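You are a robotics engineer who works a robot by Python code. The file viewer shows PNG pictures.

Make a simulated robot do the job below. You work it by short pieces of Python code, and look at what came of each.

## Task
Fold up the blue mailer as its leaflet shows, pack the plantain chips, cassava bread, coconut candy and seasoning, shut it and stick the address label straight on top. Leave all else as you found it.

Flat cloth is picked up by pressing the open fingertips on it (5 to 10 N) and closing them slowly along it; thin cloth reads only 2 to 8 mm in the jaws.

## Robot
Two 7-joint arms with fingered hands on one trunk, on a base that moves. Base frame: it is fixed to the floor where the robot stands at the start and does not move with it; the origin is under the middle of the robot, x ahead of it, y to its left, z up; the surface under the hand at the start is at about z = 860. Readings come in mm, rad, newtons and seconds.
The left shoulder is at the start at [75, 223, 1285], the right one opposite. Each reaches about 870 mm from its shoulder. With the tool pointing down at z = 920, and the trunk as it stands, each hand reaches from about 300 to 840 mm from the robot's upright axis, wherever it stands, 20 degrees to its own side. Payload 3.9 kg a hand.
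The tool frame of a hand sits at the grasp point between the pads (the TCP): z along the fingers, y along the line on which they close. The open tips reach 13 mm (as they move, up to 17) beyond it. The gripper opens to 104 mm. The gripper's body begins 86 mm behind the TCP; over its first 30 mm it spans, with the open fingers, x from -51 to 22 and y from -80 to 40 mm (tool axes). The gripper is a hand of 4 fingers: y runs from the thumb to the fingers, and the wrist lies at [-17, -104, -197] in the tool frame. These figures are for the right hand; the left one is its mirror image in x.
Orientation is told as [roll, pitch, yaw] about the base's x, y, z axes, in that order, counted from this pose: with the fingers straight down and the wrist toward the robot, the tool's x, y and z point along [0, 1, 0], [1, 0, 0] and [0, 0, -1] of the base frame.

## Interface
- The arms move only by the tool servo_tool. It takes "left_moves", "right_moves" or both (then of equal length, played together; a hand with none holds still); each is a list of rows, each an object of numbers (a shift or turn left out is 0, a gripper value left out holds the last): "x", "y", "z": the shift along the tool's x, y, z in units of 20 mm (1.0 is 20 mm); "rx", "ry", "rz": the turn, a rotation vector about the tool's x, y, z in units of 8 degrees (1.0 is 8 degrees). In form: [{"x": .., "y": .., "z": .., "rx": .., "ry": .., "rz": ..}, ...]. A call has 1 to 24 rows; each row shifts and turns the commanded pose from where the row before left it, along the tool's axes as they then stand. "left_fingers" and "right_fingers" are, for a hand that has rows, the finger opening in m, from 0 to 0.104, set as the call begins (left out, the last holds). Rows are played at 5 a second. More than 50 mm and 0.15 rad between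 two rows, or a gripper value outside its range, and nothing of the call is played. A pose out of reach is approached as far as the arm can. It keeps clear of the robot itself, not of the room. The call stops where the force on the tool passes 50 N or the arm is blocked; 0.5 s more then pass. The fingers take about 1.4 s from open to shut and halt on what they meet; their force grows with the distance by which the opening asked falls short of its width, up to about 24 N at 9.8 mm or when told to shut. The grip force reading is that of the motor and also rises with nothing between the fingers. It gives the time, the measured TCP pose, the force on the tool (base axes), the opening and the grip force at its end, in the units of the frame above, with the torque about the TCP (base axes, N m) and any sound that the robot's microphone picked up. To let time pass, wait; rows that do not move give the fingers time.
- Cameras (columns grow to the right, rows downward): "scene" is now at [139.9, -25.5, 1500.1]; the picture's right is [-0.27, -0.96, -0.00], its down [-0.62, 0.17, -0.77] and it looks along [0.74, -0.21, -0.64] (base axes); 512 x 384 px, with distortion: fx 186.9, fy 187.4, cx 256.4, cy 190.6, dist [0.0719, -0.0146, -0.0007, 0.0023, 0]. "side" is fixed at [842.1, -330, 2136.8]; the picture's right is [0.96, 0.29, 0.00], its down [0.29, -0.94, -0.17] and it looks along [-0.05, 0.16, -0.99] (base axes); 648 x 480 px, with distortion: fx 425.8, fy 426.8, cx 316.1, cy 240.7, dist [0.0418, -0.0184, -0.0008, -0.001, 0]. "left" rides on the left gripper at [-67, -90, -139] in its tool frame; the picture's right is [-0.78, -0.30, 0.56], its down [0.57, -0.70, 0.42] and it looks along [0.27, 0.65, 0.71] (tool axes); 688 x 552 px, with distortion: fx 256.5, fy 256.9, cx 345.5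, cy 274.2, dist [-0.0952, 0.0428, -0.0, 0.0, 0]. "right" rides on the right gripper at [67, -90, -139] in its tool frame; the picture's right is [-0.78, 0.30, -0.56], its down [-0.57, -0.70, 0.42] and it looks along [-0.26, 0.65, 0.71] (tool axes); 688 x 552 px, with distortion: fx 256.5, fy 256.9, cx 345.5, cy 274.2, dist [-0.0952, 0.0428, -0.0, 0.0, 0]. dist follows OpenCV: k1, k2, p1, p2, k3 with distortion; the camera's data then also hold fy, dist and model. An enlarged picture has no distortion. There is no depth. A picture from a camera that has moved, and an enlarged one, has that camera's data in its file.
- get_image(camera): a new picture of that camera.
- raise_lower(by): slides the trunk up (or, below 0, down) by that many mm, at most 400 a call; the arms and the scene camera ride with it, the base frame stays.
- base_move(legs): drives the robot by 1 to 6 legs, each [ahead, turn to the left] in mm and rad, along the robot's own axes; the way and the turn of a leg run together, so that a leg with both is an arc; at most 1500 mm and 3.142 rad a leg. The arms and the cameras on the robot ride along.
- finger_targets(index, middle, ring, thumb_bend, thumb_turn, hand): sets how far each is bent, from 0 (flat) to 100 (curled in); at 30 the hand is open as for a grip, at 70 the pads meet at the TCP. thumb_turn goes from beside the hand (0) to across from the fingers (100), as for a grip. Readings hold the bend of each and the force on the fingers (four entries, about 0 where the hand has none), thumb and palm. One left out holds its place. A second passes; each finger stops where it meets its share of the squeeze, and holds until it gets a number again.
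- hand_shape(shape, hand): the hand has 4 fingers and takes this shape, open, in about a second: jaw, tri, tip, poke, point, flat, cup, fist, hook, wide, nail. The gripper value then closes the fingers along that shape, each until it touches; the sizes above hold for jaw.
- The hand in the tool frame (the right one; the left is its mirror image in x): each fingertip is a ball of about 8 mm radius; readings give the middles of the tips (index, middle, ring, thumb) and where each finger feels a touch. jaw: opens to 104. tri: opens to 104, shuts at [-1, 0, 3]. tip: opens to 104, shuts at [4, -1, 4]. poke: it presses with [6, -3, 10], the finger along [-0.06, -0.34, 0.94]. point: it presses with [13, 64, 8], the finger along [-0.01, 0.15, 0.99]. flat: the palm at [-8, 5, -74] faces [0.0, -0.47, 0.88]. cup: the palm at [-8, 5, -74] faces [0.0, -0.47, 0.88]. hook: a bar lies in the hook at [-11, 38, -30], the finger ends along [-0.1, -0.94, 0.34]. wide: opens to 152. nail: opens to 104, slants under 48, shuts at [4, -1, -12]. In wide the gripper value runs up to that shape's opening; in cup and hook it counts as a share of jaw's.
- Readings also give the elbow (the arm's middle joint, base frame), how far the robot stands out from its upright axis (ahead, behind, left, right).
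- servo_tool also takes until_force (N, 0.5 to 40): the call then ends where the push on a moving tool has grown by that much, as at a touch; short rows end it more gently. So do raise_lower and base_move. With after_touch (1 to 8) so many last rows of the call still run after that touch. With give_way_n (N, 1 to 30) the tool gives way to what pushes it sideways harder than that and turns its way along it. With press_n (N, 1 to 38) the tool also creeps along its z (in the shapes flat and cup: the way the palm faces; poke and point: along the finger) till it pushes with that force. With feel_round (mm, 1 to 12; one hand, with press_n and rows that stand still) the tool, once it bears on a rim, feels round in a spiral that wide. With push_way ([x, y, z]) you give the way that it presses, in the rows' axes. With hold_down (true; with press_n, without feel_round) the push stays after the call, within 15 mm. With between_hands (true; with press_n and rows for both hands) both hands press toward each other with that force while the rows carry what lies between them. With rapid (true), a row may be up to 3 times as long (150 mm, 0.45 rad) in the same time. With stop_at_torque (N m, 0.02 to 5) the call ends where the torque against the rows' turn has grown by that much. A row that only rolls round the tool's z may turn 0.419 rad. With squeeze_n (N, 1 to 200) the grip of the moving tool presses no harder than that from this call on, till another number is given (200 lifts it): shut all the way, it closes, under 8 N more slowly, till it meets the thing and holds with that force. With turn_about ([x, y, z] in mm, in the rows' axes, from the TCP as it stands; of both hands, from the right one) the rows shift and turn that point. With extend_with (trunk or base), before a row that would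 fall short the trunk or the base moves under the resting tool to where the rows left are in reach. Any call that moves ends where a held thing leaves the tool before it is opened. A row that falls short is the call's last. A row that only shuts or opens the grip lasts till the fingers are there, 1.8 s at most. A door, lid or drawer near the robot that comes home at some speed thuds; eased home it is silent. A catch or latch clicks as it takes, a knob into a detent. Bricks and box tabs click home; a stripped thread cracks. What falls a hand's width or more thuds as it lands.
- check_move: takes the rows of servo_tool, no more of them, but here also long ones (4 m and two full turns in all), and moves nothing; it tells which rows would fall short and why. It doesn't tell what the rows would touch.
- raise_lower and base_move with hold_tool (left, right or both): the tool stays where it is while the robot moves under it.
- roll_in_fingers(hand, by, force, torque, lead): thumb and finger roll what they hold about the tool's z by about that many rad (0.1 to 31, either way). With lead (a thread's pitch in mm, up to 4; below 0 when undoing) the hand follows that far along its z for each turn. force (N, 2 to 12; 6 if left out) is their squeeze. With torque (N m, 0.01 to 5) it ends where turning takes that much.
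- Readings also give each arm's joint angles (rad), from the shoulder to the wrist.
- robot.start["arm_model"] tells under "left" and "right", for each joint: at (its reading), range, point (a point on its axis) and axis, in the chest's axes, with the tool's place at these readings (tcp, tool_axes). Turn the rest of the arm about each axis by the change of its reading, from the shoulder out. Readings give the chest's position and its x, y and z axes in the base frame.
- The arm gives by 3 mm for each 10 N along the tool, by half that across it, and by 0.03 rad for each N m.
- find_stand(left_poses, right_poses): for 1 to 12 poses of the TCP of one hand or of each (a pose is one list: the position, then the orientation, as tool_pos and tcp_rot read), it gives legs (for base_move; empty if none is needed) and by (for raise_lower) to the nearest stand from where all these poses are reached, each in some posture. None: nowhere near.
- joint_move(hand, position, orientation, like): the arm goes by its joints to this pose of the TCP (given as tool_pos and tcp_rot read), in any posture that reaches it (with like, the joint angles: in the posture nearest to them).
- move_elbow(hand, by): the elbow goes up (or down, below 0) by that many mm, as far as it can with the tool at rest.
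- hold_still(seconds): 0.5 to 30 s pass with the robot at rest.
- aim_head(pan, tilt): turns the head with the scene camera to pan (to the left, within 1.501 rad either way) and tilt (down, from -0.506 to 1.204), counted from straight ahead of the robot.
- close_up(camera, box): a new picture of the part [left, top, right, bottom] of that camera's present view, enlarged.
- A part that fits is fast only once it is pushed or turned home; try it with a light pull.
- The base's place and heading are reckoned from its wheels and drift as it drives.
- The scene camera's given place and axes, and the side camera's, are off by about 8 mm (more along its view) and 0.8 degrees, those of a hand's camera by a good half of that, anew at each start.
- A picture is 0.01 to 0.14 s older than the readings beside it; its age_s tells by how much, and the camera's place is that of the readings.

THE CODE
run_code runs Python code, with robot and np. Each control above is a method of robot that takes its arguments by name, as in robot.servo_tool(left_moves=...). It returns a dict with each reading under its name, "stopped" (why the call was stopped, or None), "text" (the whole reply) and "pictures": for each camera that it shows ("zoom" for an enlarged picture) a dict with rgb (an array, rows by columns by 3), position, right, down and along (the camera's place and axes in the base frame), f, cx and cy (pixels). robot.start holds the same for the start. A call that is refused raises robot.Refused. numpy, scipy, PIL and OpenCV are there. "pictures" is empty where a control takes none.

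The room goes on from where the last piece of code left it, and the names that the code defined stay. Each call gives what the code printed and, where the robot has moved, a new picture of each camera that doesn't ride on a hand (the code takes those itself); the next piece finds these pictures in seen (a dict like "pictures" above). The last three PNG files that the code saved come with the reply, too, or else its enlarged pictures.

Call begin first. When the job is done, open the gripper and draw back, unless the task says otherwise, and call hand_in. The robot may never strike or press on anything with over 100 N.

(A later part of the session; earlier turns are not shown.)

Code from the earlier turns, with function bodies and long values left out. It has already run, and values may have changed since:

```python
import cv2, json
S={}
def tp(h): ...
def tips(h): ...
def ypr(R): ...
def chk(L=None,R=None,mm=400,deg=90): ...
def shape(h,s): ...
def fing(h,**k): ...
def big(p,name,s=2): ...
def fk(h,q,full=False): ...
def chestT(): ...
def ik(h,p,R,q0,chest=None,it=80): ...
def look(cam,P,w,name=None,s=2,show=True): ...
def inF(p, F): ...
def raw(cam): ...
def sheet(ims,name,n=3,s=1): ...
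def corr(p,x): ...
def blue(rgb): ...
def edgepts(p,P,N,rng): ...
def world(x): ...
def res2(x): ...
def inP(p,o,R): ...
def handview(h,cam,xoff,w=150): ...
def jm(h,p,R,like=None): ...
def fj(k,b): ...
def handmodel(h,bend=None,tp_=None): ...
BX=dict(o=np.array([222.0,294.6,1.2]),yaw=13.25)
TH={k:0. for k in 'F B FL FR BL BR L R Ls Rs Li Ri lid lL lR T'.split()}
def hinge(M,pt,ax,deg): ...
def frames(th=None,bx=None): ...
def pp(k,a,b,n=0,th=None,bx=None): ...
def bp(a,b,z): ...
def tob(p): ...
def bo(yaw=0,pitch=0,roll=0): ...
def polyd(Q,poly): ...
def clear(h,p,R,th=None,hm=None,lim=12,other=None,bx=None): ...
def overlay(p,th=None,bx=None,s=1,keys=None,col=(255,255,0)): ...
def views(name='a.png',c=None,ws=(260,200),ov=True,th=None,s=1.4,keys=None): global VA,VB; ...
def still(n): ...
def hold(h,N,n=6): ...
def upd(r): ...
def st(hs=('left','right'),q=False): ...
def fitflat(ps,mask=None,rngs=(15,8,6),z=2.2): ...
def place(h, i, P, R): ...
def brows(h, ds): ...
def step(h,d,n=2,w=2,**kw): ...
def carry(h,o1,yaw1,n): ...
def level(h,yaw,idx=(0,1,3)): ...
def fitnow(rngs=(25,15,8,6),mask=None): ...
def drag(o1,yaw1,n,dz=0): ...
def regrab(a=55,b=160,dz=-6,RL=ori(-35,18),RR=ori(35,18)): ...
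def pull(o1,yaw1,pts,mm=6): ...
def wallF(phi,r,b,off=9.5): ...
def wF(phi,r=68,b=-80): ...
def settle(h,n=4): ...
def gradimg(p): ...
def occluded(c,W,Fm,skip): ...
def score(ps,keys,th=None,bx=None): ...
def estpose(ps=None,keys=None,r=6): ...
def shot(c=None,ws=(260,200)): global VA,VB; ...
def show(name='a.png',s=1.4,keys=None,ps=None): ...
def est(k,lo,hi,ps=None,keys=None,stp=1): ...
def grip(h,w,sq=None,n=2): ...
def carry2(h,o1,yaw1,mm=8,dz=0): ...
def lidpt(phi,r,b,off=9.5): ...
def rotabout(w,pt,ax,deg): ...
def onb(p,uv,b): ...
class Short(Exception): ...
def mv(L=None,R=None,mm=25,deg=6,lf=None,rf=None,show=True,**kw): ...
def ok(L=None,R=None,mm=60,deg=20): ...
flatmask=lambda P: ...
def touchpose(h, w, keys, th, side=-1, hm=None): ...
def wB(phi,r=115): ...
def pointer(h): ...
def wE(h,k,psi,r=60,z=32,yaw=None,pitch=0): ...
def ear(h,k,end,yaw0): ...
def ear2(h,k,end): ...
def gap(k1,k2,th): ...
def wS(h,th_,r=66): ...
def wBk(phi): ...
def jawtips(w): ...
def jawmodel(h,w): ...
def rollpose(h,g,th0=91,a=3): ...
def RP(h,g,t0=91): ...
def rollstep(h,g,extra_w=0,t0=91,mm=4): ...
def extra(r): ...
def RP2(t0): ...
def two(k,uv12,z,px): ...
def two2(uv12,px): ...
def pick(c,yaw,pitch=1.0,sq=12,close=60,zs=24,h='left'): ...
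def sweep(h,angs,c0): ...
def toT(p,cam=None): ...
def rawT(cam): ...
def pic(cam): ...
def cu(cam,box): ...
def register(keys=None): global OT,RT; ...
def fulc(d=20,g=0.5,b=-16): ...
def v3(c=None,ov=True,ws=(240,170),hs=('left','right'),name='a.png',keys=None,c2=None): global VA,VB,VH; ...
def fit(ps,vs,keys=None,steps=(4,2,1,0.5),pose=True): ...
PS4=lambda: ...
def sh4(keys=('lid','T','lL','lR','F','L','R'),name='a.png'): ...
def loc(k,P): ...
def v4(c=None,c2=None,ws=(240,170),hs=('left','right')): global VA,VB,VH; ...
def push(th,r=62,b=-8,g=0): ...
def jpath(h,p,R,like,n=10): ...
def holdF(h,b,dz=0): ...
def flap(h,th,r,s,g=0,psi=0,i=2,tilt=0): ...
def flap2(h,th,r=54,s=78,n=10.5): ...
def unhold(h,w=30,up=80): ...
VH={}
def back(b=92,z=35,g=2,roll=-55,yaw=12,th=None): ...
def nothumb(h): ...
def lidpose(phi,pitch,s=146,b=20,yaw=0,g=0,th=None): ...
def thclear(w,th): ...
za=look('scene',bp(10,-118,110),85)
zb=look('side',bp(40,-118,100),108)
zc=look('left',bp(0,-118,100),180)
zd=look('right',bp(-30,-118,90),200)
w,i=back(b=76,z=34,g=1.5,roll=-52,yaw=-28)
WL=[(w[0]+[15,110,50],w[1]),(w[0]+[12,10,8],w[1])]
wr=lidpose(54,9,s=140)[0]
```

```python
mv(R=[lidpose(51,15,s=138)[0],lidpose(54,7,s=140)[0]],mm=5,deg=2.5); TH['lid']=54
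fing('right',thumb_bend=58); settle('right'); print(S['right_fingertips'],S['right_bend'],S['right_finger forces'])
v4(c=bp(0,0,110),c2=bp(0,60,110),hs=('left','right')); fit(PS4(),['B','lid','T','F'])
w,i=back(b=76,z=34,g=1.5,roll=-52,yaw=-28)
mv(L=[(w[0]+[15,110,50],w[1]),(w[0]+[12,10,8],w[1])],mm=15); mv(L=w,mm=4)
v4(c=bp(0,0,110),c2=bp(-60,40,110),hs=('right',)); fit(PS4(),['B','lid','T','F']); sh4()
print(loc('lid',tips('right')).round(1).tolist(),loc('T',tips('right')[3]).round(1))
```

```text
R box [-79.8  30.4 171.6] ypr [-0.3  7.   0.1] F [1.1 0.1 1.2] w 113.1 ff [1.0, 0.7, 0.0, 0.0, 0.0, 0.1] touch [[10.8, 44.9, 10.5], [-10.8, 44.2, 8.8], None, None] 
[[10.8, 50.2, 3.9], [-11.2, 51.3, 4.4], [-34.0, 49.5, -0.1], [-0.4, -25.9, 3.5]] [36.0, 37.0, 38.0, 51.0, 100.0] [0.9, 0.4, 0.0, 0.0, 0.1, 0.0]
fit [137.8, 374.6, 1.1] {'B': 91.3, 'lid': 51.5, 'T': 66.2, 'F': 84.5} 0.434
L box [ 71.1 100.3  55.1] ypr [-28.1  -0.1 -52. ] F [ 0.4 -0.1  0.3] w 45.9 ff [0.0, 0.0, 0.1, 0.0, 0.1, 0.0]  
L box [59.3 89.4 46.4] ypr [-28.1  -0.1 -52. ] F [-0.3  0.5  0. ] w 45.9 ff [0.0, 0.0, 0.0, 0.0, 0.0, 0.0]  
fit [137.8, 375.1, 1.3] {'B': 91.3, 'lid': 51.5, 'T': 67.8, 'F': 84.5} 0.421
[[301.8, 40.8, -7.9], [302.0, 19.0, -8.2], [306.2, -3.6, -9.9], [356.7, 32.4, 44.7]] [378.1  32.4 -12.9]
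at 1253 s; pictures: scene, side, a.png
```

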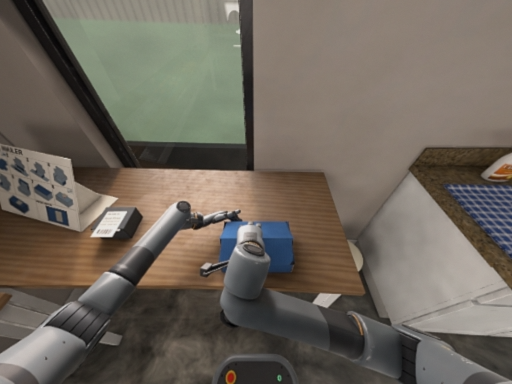

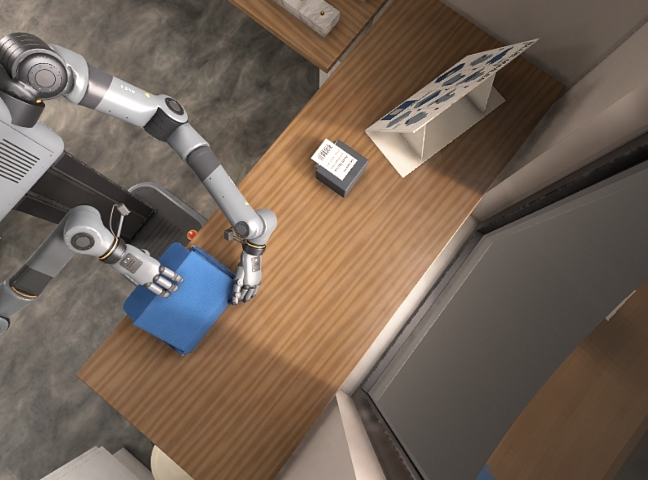

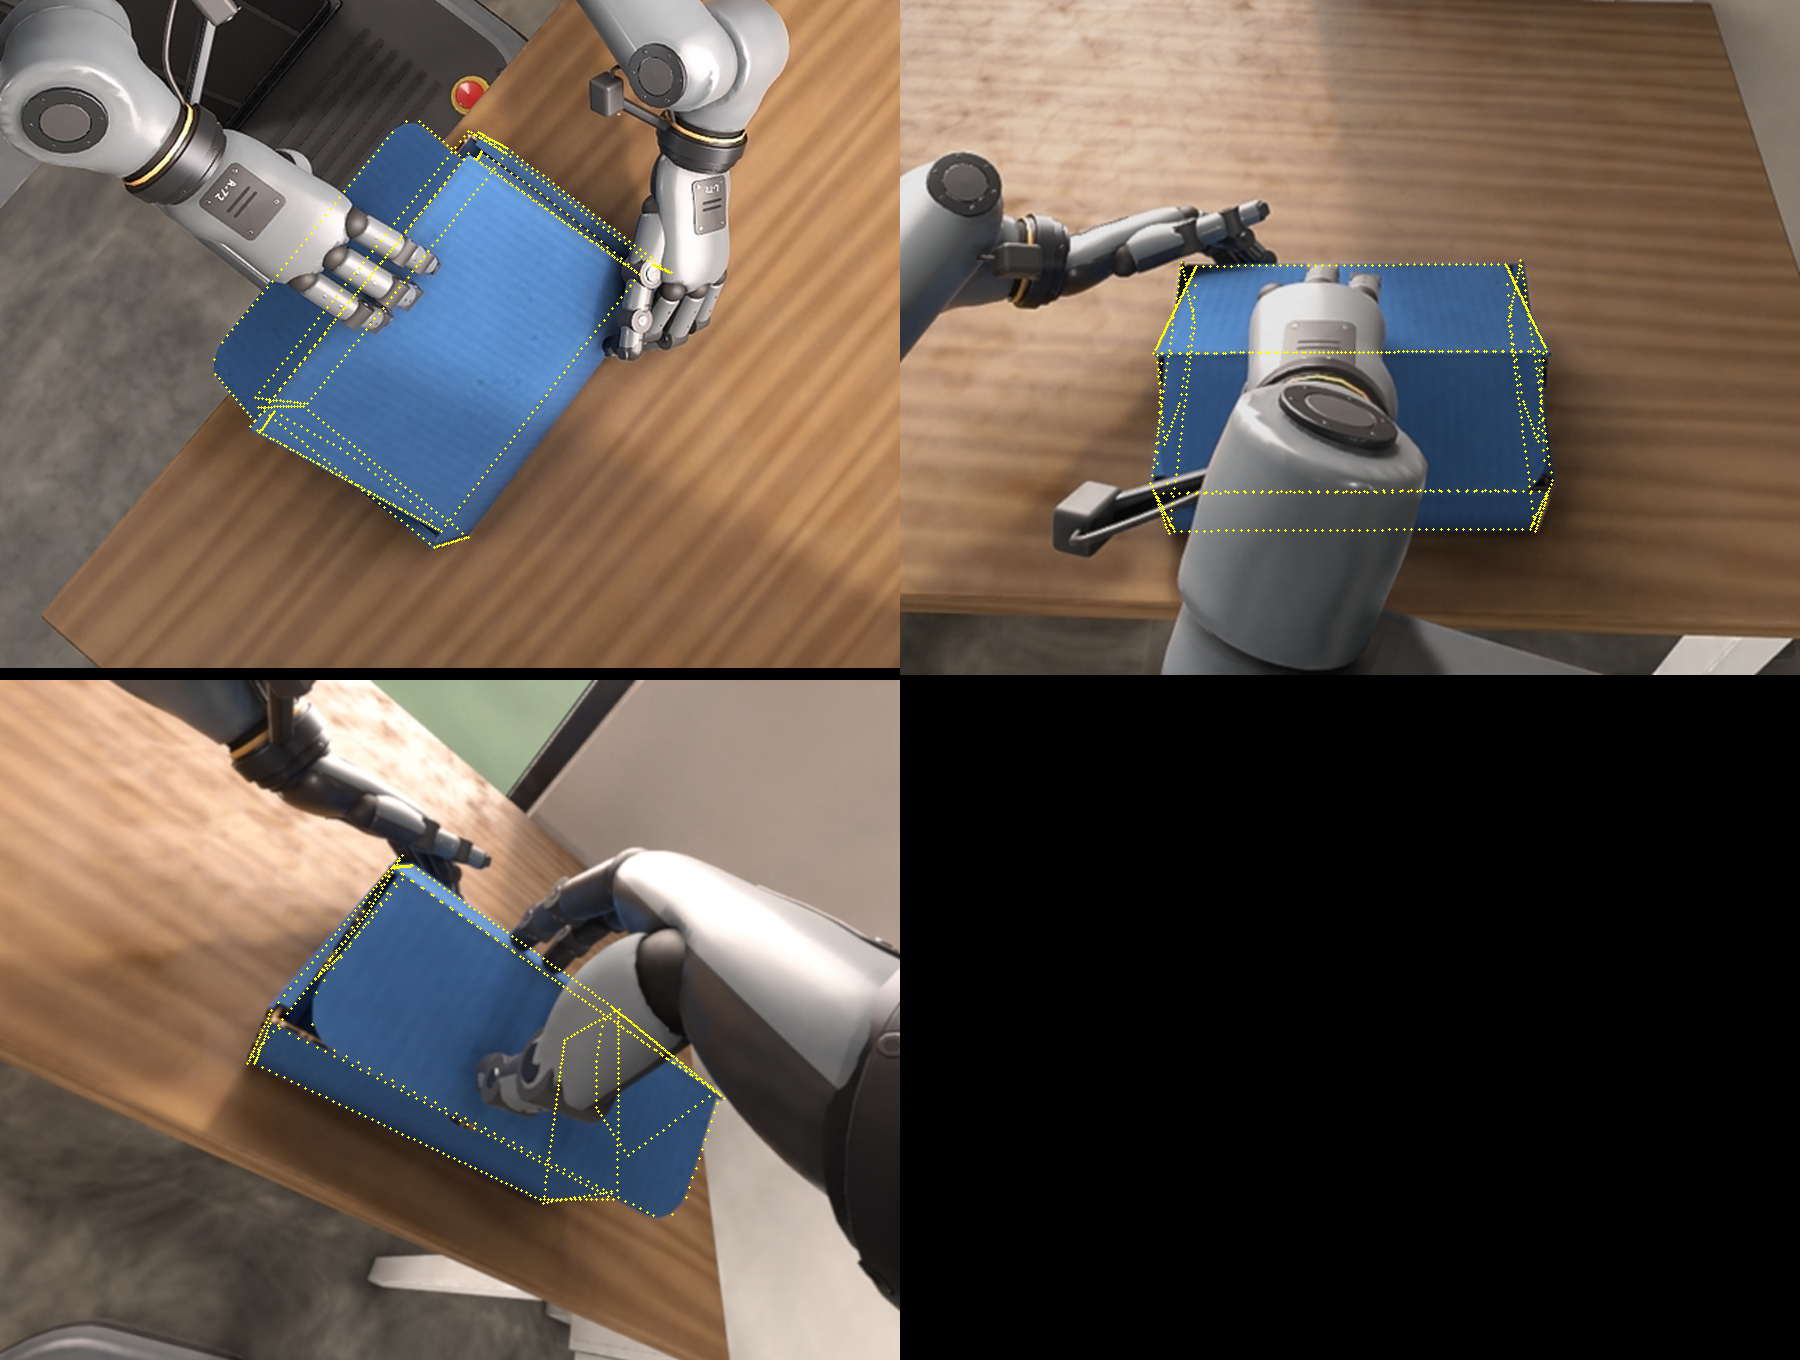

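```python
from scipy.optimize import brentq
def corner(phi,th,r=50,b=32,B=None,nt=10.5,nf=8.8):
    t={'lid':phi,'T':th}
    if B is not None: t['B']=B
    ft=np.array(S['right_fingertips']); P=pp('T',324.5+r,b,-nt,th=t); M=frames(t)['lid']
    def f(pt):
        R=bo(0,pt); p=P-R@ft[3]; return (((p+ft[:3]@R.T)-M[:3,3])@M[:3,2]).max()+nf
    pt=brentq(lambda x:f(x),-20,80); R=bo(0,pt); return (P-R@ft[3],R)
for phi,th in ((51.5,68),(52,80),(53,92),(56,98),(64,99),(72,99)):
    w=corner(phi,th); t={'lid':phi,'T':th}; print(phi,th,tob(w[0]).round(),ypr(w[1]),clear('right',*w,th=t,lim=8),'tip',tob(pp('T',400.7,0,th=t)).round(1),tob(pp('F',-164.7,0)).round(1))
mv(R=[corner(51.5,68,r=53),corner(52,76,r=53),corner(52.5,84,r=52),corner(53,92,r=52)],mm=3,deg=1.6); TH['T']=90; TH['lid']=54
st(['left'])
v4(c=bp(0,0,110),c2=bp(-60,40,110),hs=('right',)); est('T',75,105,PS4()); fit(PS4(),['B','lid','T','F']); sh4()
print(loc('lid',tips('right')).round(1).tolist(),loc('T',tips('right')[3]).round(1),'tip',tob(pp('T',400.7,0)).round(1),tob(pp('F',-164.7,0)).round(1))
```

```text
51.5 68 [-70.  32. 171.] [ 1.3  5.9 -0. ] lid:idx3 -0, T:th3 1 tip [-112.9   -0.   142.1] [-89.5   0.   84. ]
52 80 [-67.  32. 162.] [ 1.3 11.8  0. ] lid:idx3 -0, T:th3 1 tip [-103.7   -0.   127.7] [-89.5   0.   84. ]
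53 92 [-63.  32. 153.] [ 1.3 16.2  0. ] lid:idx3 -0, T:th3 1 tip [-92.2  -0.  114.4] [-89.5   0.   84. ]
56 98 [-62.  32. 142.] [ 1.3 20.   0. ] lid:idx3 -0, T:th3 1 tip [-86.5  -0.  101.6] [-89.5   0.   84. ]
64 99 [-68.  32. 121.] [ 1.3 28.   0. ] lid:idx3 -0, T:th3 1 tip [-85.9  -0.   78. ] [-89.5   0.   84. ]
72 99 [-71.  32. 100.] [ 1.3 36.   0. ] F:th3 -8, lid:idx3 -0, T:th3 1 tip [-83.4   0.   55. ] [-89.5   0.   84. ]
R box [-65.4  30.9 153.3] ypr [ 0.1 18.4 -0. ] F [-2.3 -0.5  1.3] w 63.5 ff [0.0, 0.1, 0.1, 0.1, 2.1, 0.1] touch [None, None, None, [0.7, -24.5, 8.8]] 
L box [59.4 88.8 46.6] ypr [-28.3  -0.1 -52. ] F [ 0.1 -0.2  0.1] w 45.9 ff [0.1, 0.0, 0.1, 0.0, 0.0, 0.0]  
T [(85.0, 0.652), (105.0, 0.335)] med 0.383
fit [137.8, 374.6, 1.5] {'B': 91.3, 'lid': 54.0, 'T': 85.5, 'F': 84.5} 0.417
[[289.9, 41.9, -11.3], [289.7, 20.2, -12.1], [293.6, -2.5, -13.6], [337.2, 30.8, 49.2]] [374.6  30.8  -8.8] tip [-99.7  -0.  116.4] [-89.5   0.   84. ]
at 1255 s; pictures: scene, side, a.png
```

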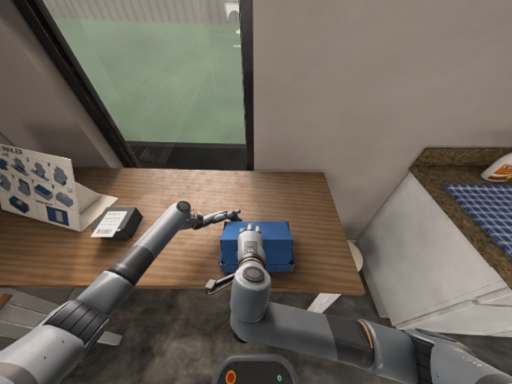

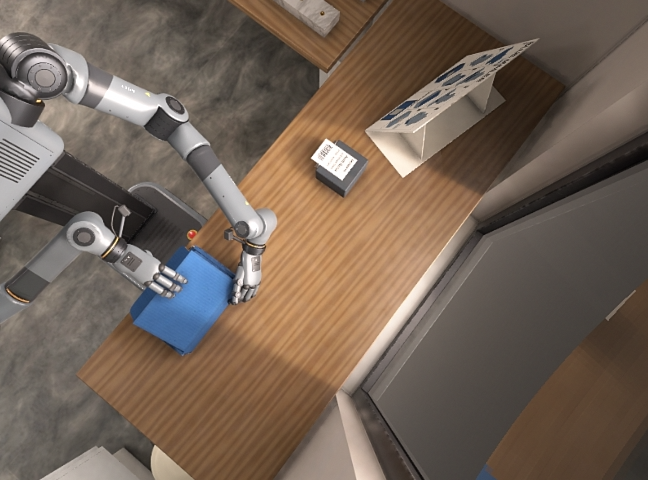

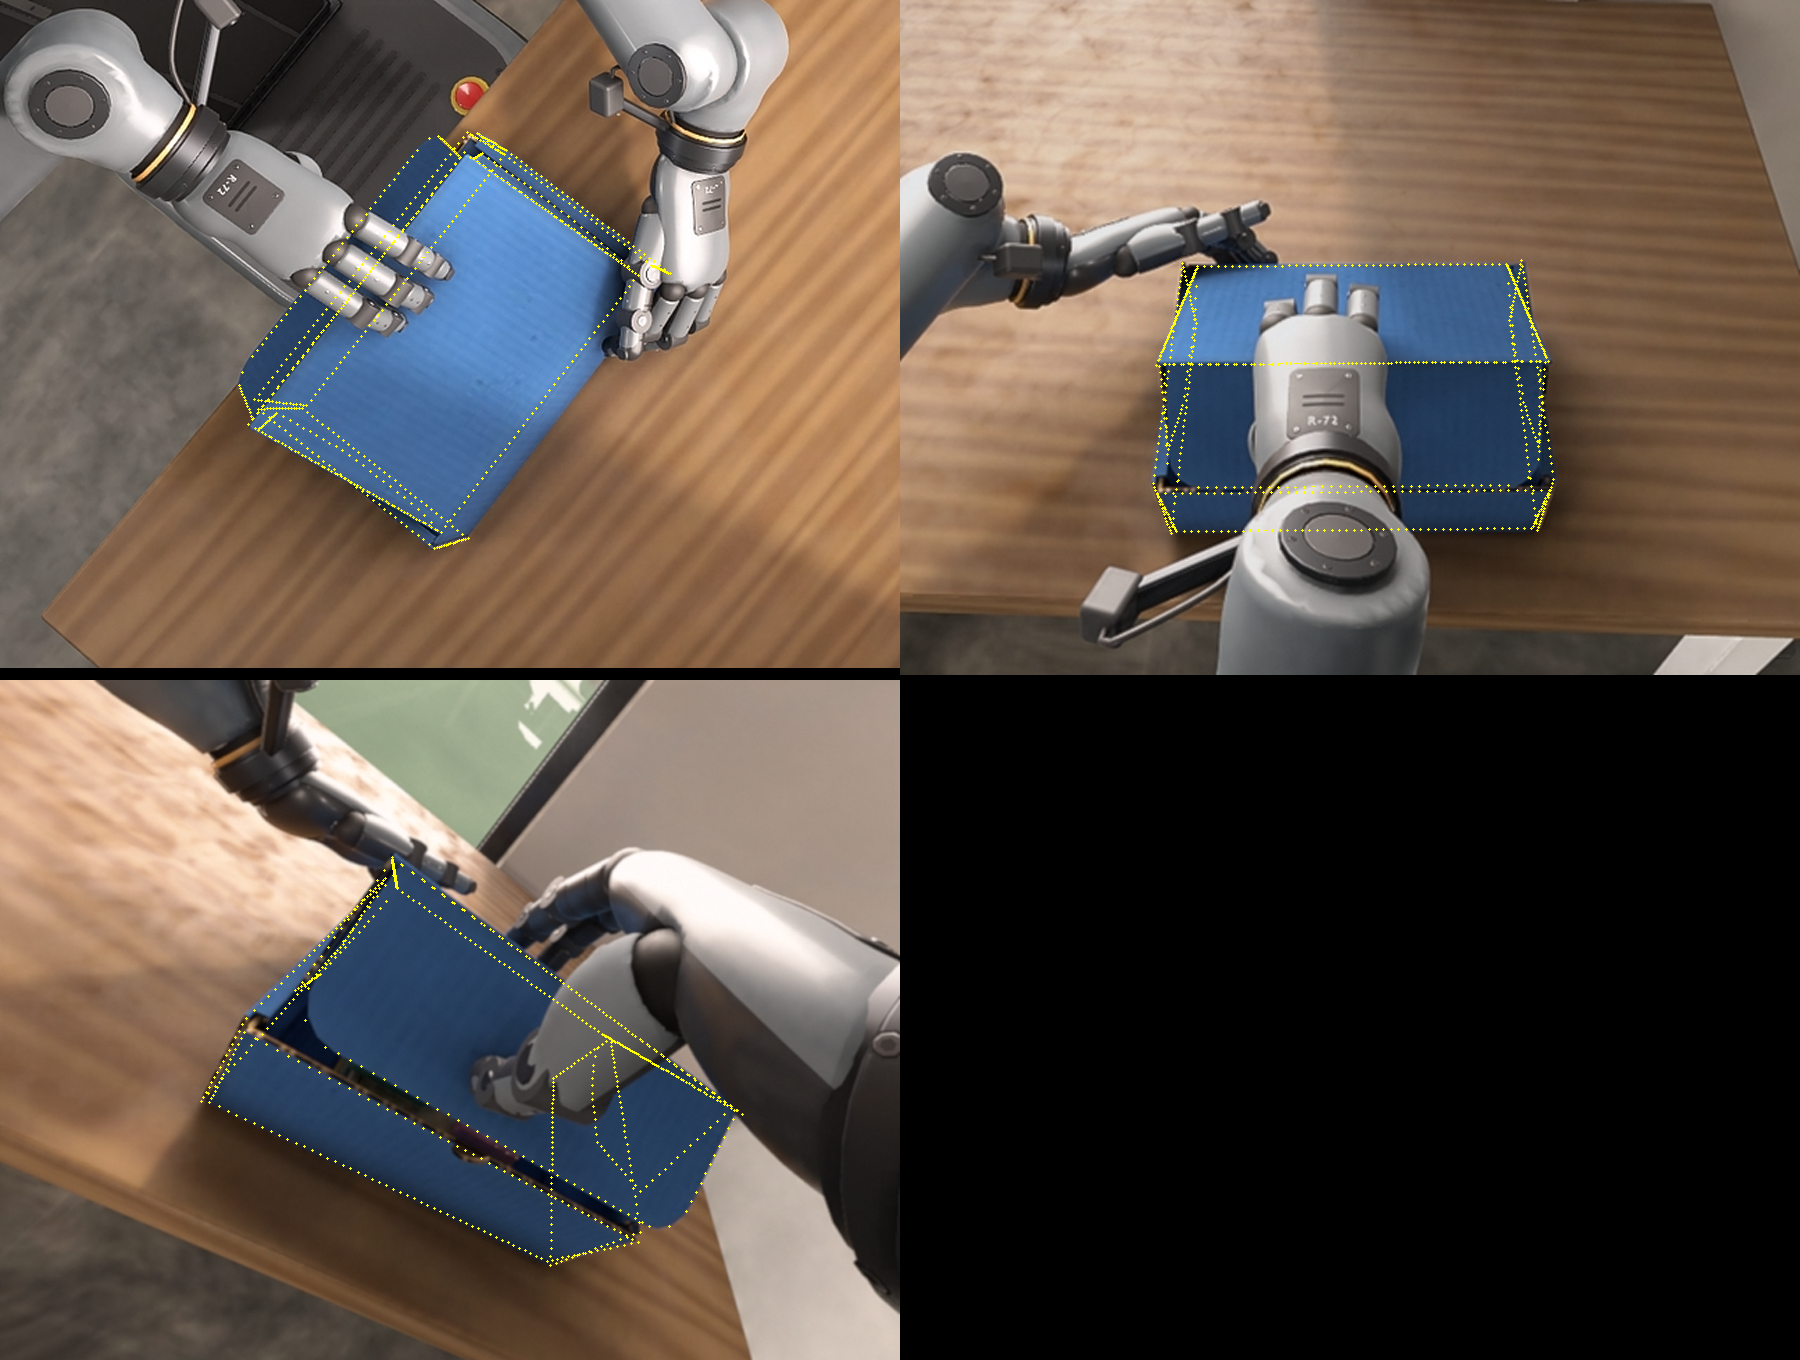

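```python
mv(R=[corner(54,90,r=50,nt=8.8),corner(54,95,r=50,nt=8.8),corner(54.3,100,r=50,nt=8.8)],mm=2.5,deg=1.5); TH['T']=97
st(['left'])
def chk():
    global VH
    v4(c=bp(0,0,110),c2=bp(-60,40,110),hs=('right',)); est('T',85,110,PS4()); fit(PS4(),['B','lid','T','F']); sh4()
    print(loc('lid',tips('right')).round(1).tolist(),loc('T',tips('right')[3]).round(1),'tip',tob(pp('T',400.7,0)).round(1),tob(pp('F',-164.7,0)).round(1))
chk()
```

```text
R box [-55.3  33.  144. ] ypr [-0.2 17.8  0.1] F [-3.  -0.9  1.5] w 65.0 ff [0.3, 0.0, 0.0, 0.0, 3.0, 0.1] touch [[11.2, 45.0, 9.1], None, None, [0.5, -24.9, 8.1]] 
L box [59.7 88.8 46.6] ypr [-28.5  -0.1 -52. ] F [ 0.4 -1.2 -0.6] w 45.3 ff [0.6, 0.2, 0.1, 0.0, 0.0, 0.0] touch [[-13.1, 35.7, 6.2], None, None, None] 
T [(93.0, 0.51), (106.0, 0.299)] med 0.356
fit [135.8, 375.1, 1.0] {'B': 88.5, 'lid': 58.5, 'T': 96.0, 'F': 90.0} 0.412
[[275.9, 43.0, -11.1], [277.3, 21.0, -11.7], [281.0, -1.8, -13.5], [329.0, 31.7, 49.4]] [373.2  31.7  -9.7] tip [-84.7  -0.  103.6] [-81.5   0.   84.4]
at 1257 s; pictures: scene, side, a.png
```

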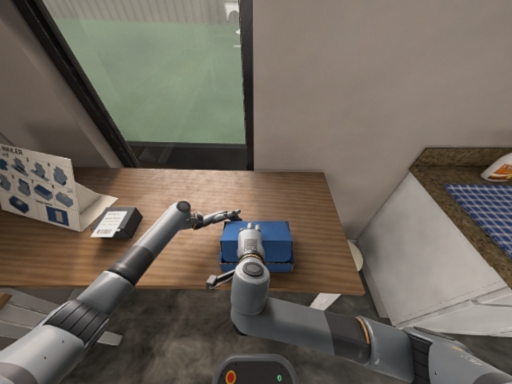

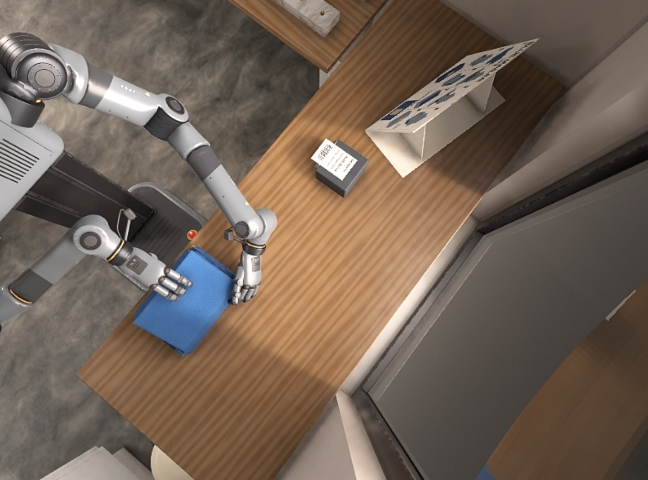

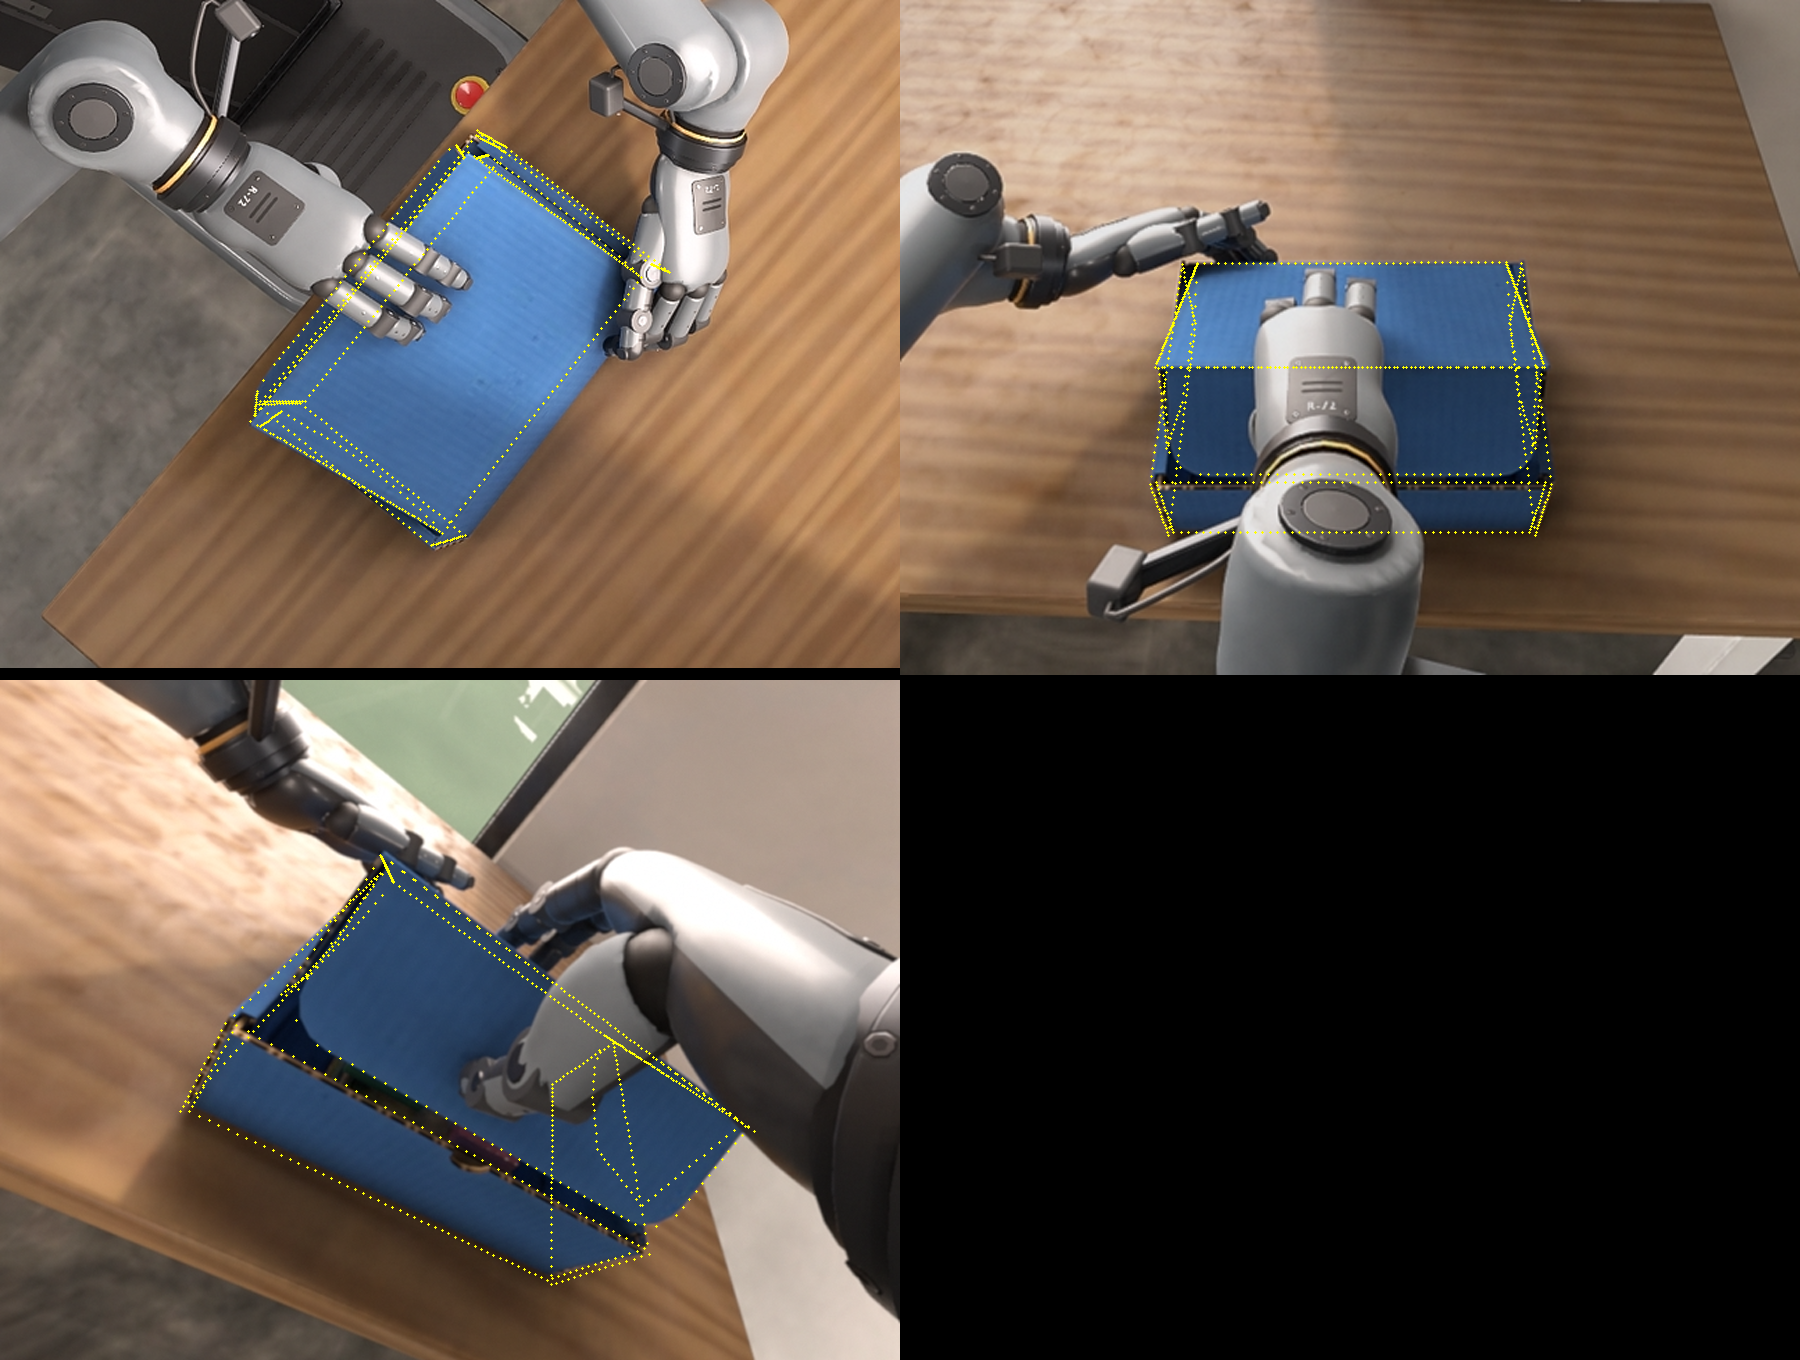

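```python
BX['o'][0]=137.8; TH['F']=86.5; fit(PS4(),['B','lid','T'],pose=False); print(loc('T',tips('right')[3]).round(1),tob(pp('T',400.7,0)).round(1))
l0=loc('T',tips('right')[3]); r0=l0[0]-324.5; n0=-l0[2]; ph0=TH['lid']; t0=TH['T']
mv(R=[corner(ph0+1.5,t0+2,r=r0,nt=n0,nf=10),corner(ph0+3.5,t0+3.5,r=r0,nt=n0,nf=10)],mm=2.5,deg=1.5); TH['lid']=ph0+3.5; TH['T']=t0+3.5
st(['left'])
def gapview():
    za=look('scene',bp(-85,90,88),85); zb=look('right',bp(-85,90,88),200); zc=look('left',bp(-80,110,90),250); zd=look('scene',bp(-85,-90,88),85)
    sheet([cv2.resize(p['rgb'],None,fx=900/p['rgb'].shape[1],fy=900/p['rgb'].shape[1],interpolation=cv2.INTER_CUBIC)[:700] for p in (za,zd,zb,zc)],'b.png',2); return za,zd,zb,zc
v4(c=bp(0,0,110),c2=bp(-60,40,110),hs=('right','left')); Z=gapview(); fit(PS4()+list(Z[:3]),['B','lid','T'],pose=False); print(tob(pp('T',400.7,0)).round(1)); sh4()
```

```text
fit [137.8, 375.1, 1.0] {'B': 89.9, 'lid': 57.0, 'T': 96.0} 0.415
[373.5  31.7  -9.6] [-86.7   0.  104. ]
  >> stopped in row 2 (right hand): the held thing left the tool; the commanded pose is now the measured one
R box [-56.1  33.8 142.5] ypr [ 0.3 17.6  0.1] F [-2.5  0.1  2.4] w 64.6 ff [0.1, 0.0, 0.0, 0.0, 2.5, 0.0] touch [None, None, None, [-2.0, -22.7, 7.8]] q [0.29, 0.45, -1.26, 2.03, -0.53, -1.47, 1.4] elb [-178.   60.  246.]
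Traceback (most recent call last):
  File "code152", line 3, in <module>
    mv(R=[corner(ph0+1.5,t0+2,r=r0,nt=n0,nf=10),corner(ph0+3.5,t0+3.5,r=r0,nt=n0,nf=10)],mm=2.5,deg=1.5); TH['lid']=ph0+3.5; TH['T']=t0+3.5
    ~~^^^^^^^^^^^^^^^^^^^^^^^^^^^^^^^^^^^^^^^^^^^^^^^^^^^^^^^^^^^^^^^^^^^^^^^^^^^^^^^^^^^^^^^^^^^^^^^^^^
  File "code45", line 11, in mv
    st(list(P),True); raise Short()
                      ^^^^^^^^^^^^^
Short
at 1258 s; pictures: scene, side
```

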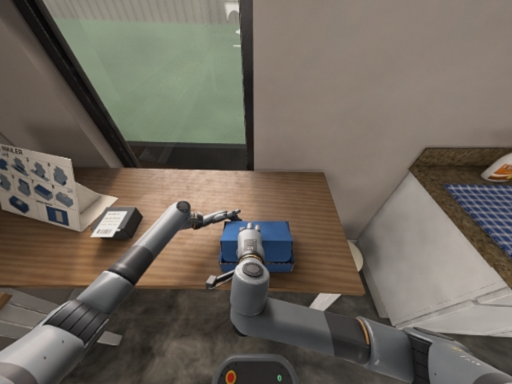

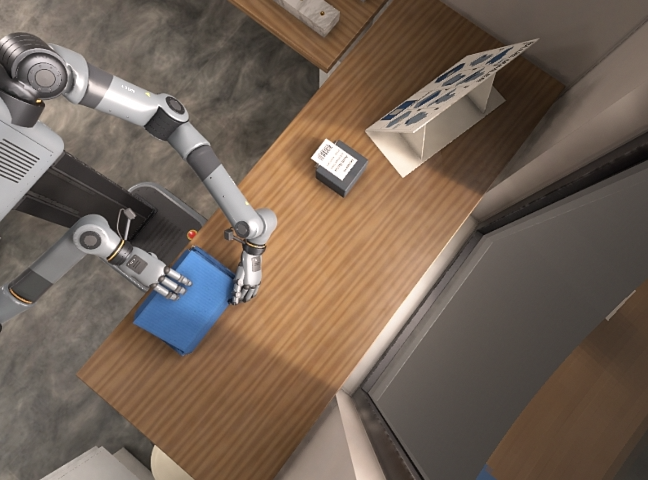

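```python
mv(R=[corner(ph0+1.8,t0+2.5,r=r0,nt=n0-0.5,nf=10.5),corner(ph0+3.5,t0+4,r=r0,nt=n0-0.5,nf=10.5)],mm=2.5,deg=1.5); TH['lid']=ph0+3.5; TH['T']=t0+3.5
st(['left'])
def gapview():
    za=look('scene',bp(-85,90,88),85); zb=look('right',bp(-85,90,88),200); zc=look('left',bp(-80,110,90),250); zd=look('scene',bp(-85,-90,88),85)
    sheet([cv2.resize(p['rgb'],None,fx=900/p['rgb'].shape[1],fy=900/p['rgb'].shape[1],interpolation=cv2.INTER_CUBIC)[:700] for p in (za,zd,zb,zc)],'b.png',2); return za,zd,zb,zc
v4(c=bp(0,0,110),c2=bp(-60,40,110),hs=('right','left')); Z=gapview(); fit(PS4()+list(Z[:3]),['B','lid','T'],pose=False); print(tob(pp('T',400.7,0)).round(1)); sh4()
```

```text
R box [-55.7  33.5 135. ] ypr [-0.1 19.7  0.1] F [-2.7  0.7  3.4] w 64.9 ff [0.7, 0.5, 0.0, 0.1, 3.0, 0.0] touch [[11.2, 44.6, 7.7], [-11.3, 44.8, 7.9], None, [-0.8, -23.3, 8.4]] 
L box [59.5 89.2 46.9] ypr [-27.7  -0.1 -52. ] F [ 2.4 -0.5  0.4] w 45.9 ff [2.1, 0.1, 0.1, 0.1, 0.1, 0.1] touch [[-11.7, 36.2, 6.1], None, None, None] 
fit [137.8, 375.1, 1.0] {'B': 89.2, 'lid': 60.5, 'T': 97.5} 0.263
[-84.6   0.   94.9]
at 1259 s; pictures: scene, side, b.png, a.png
```

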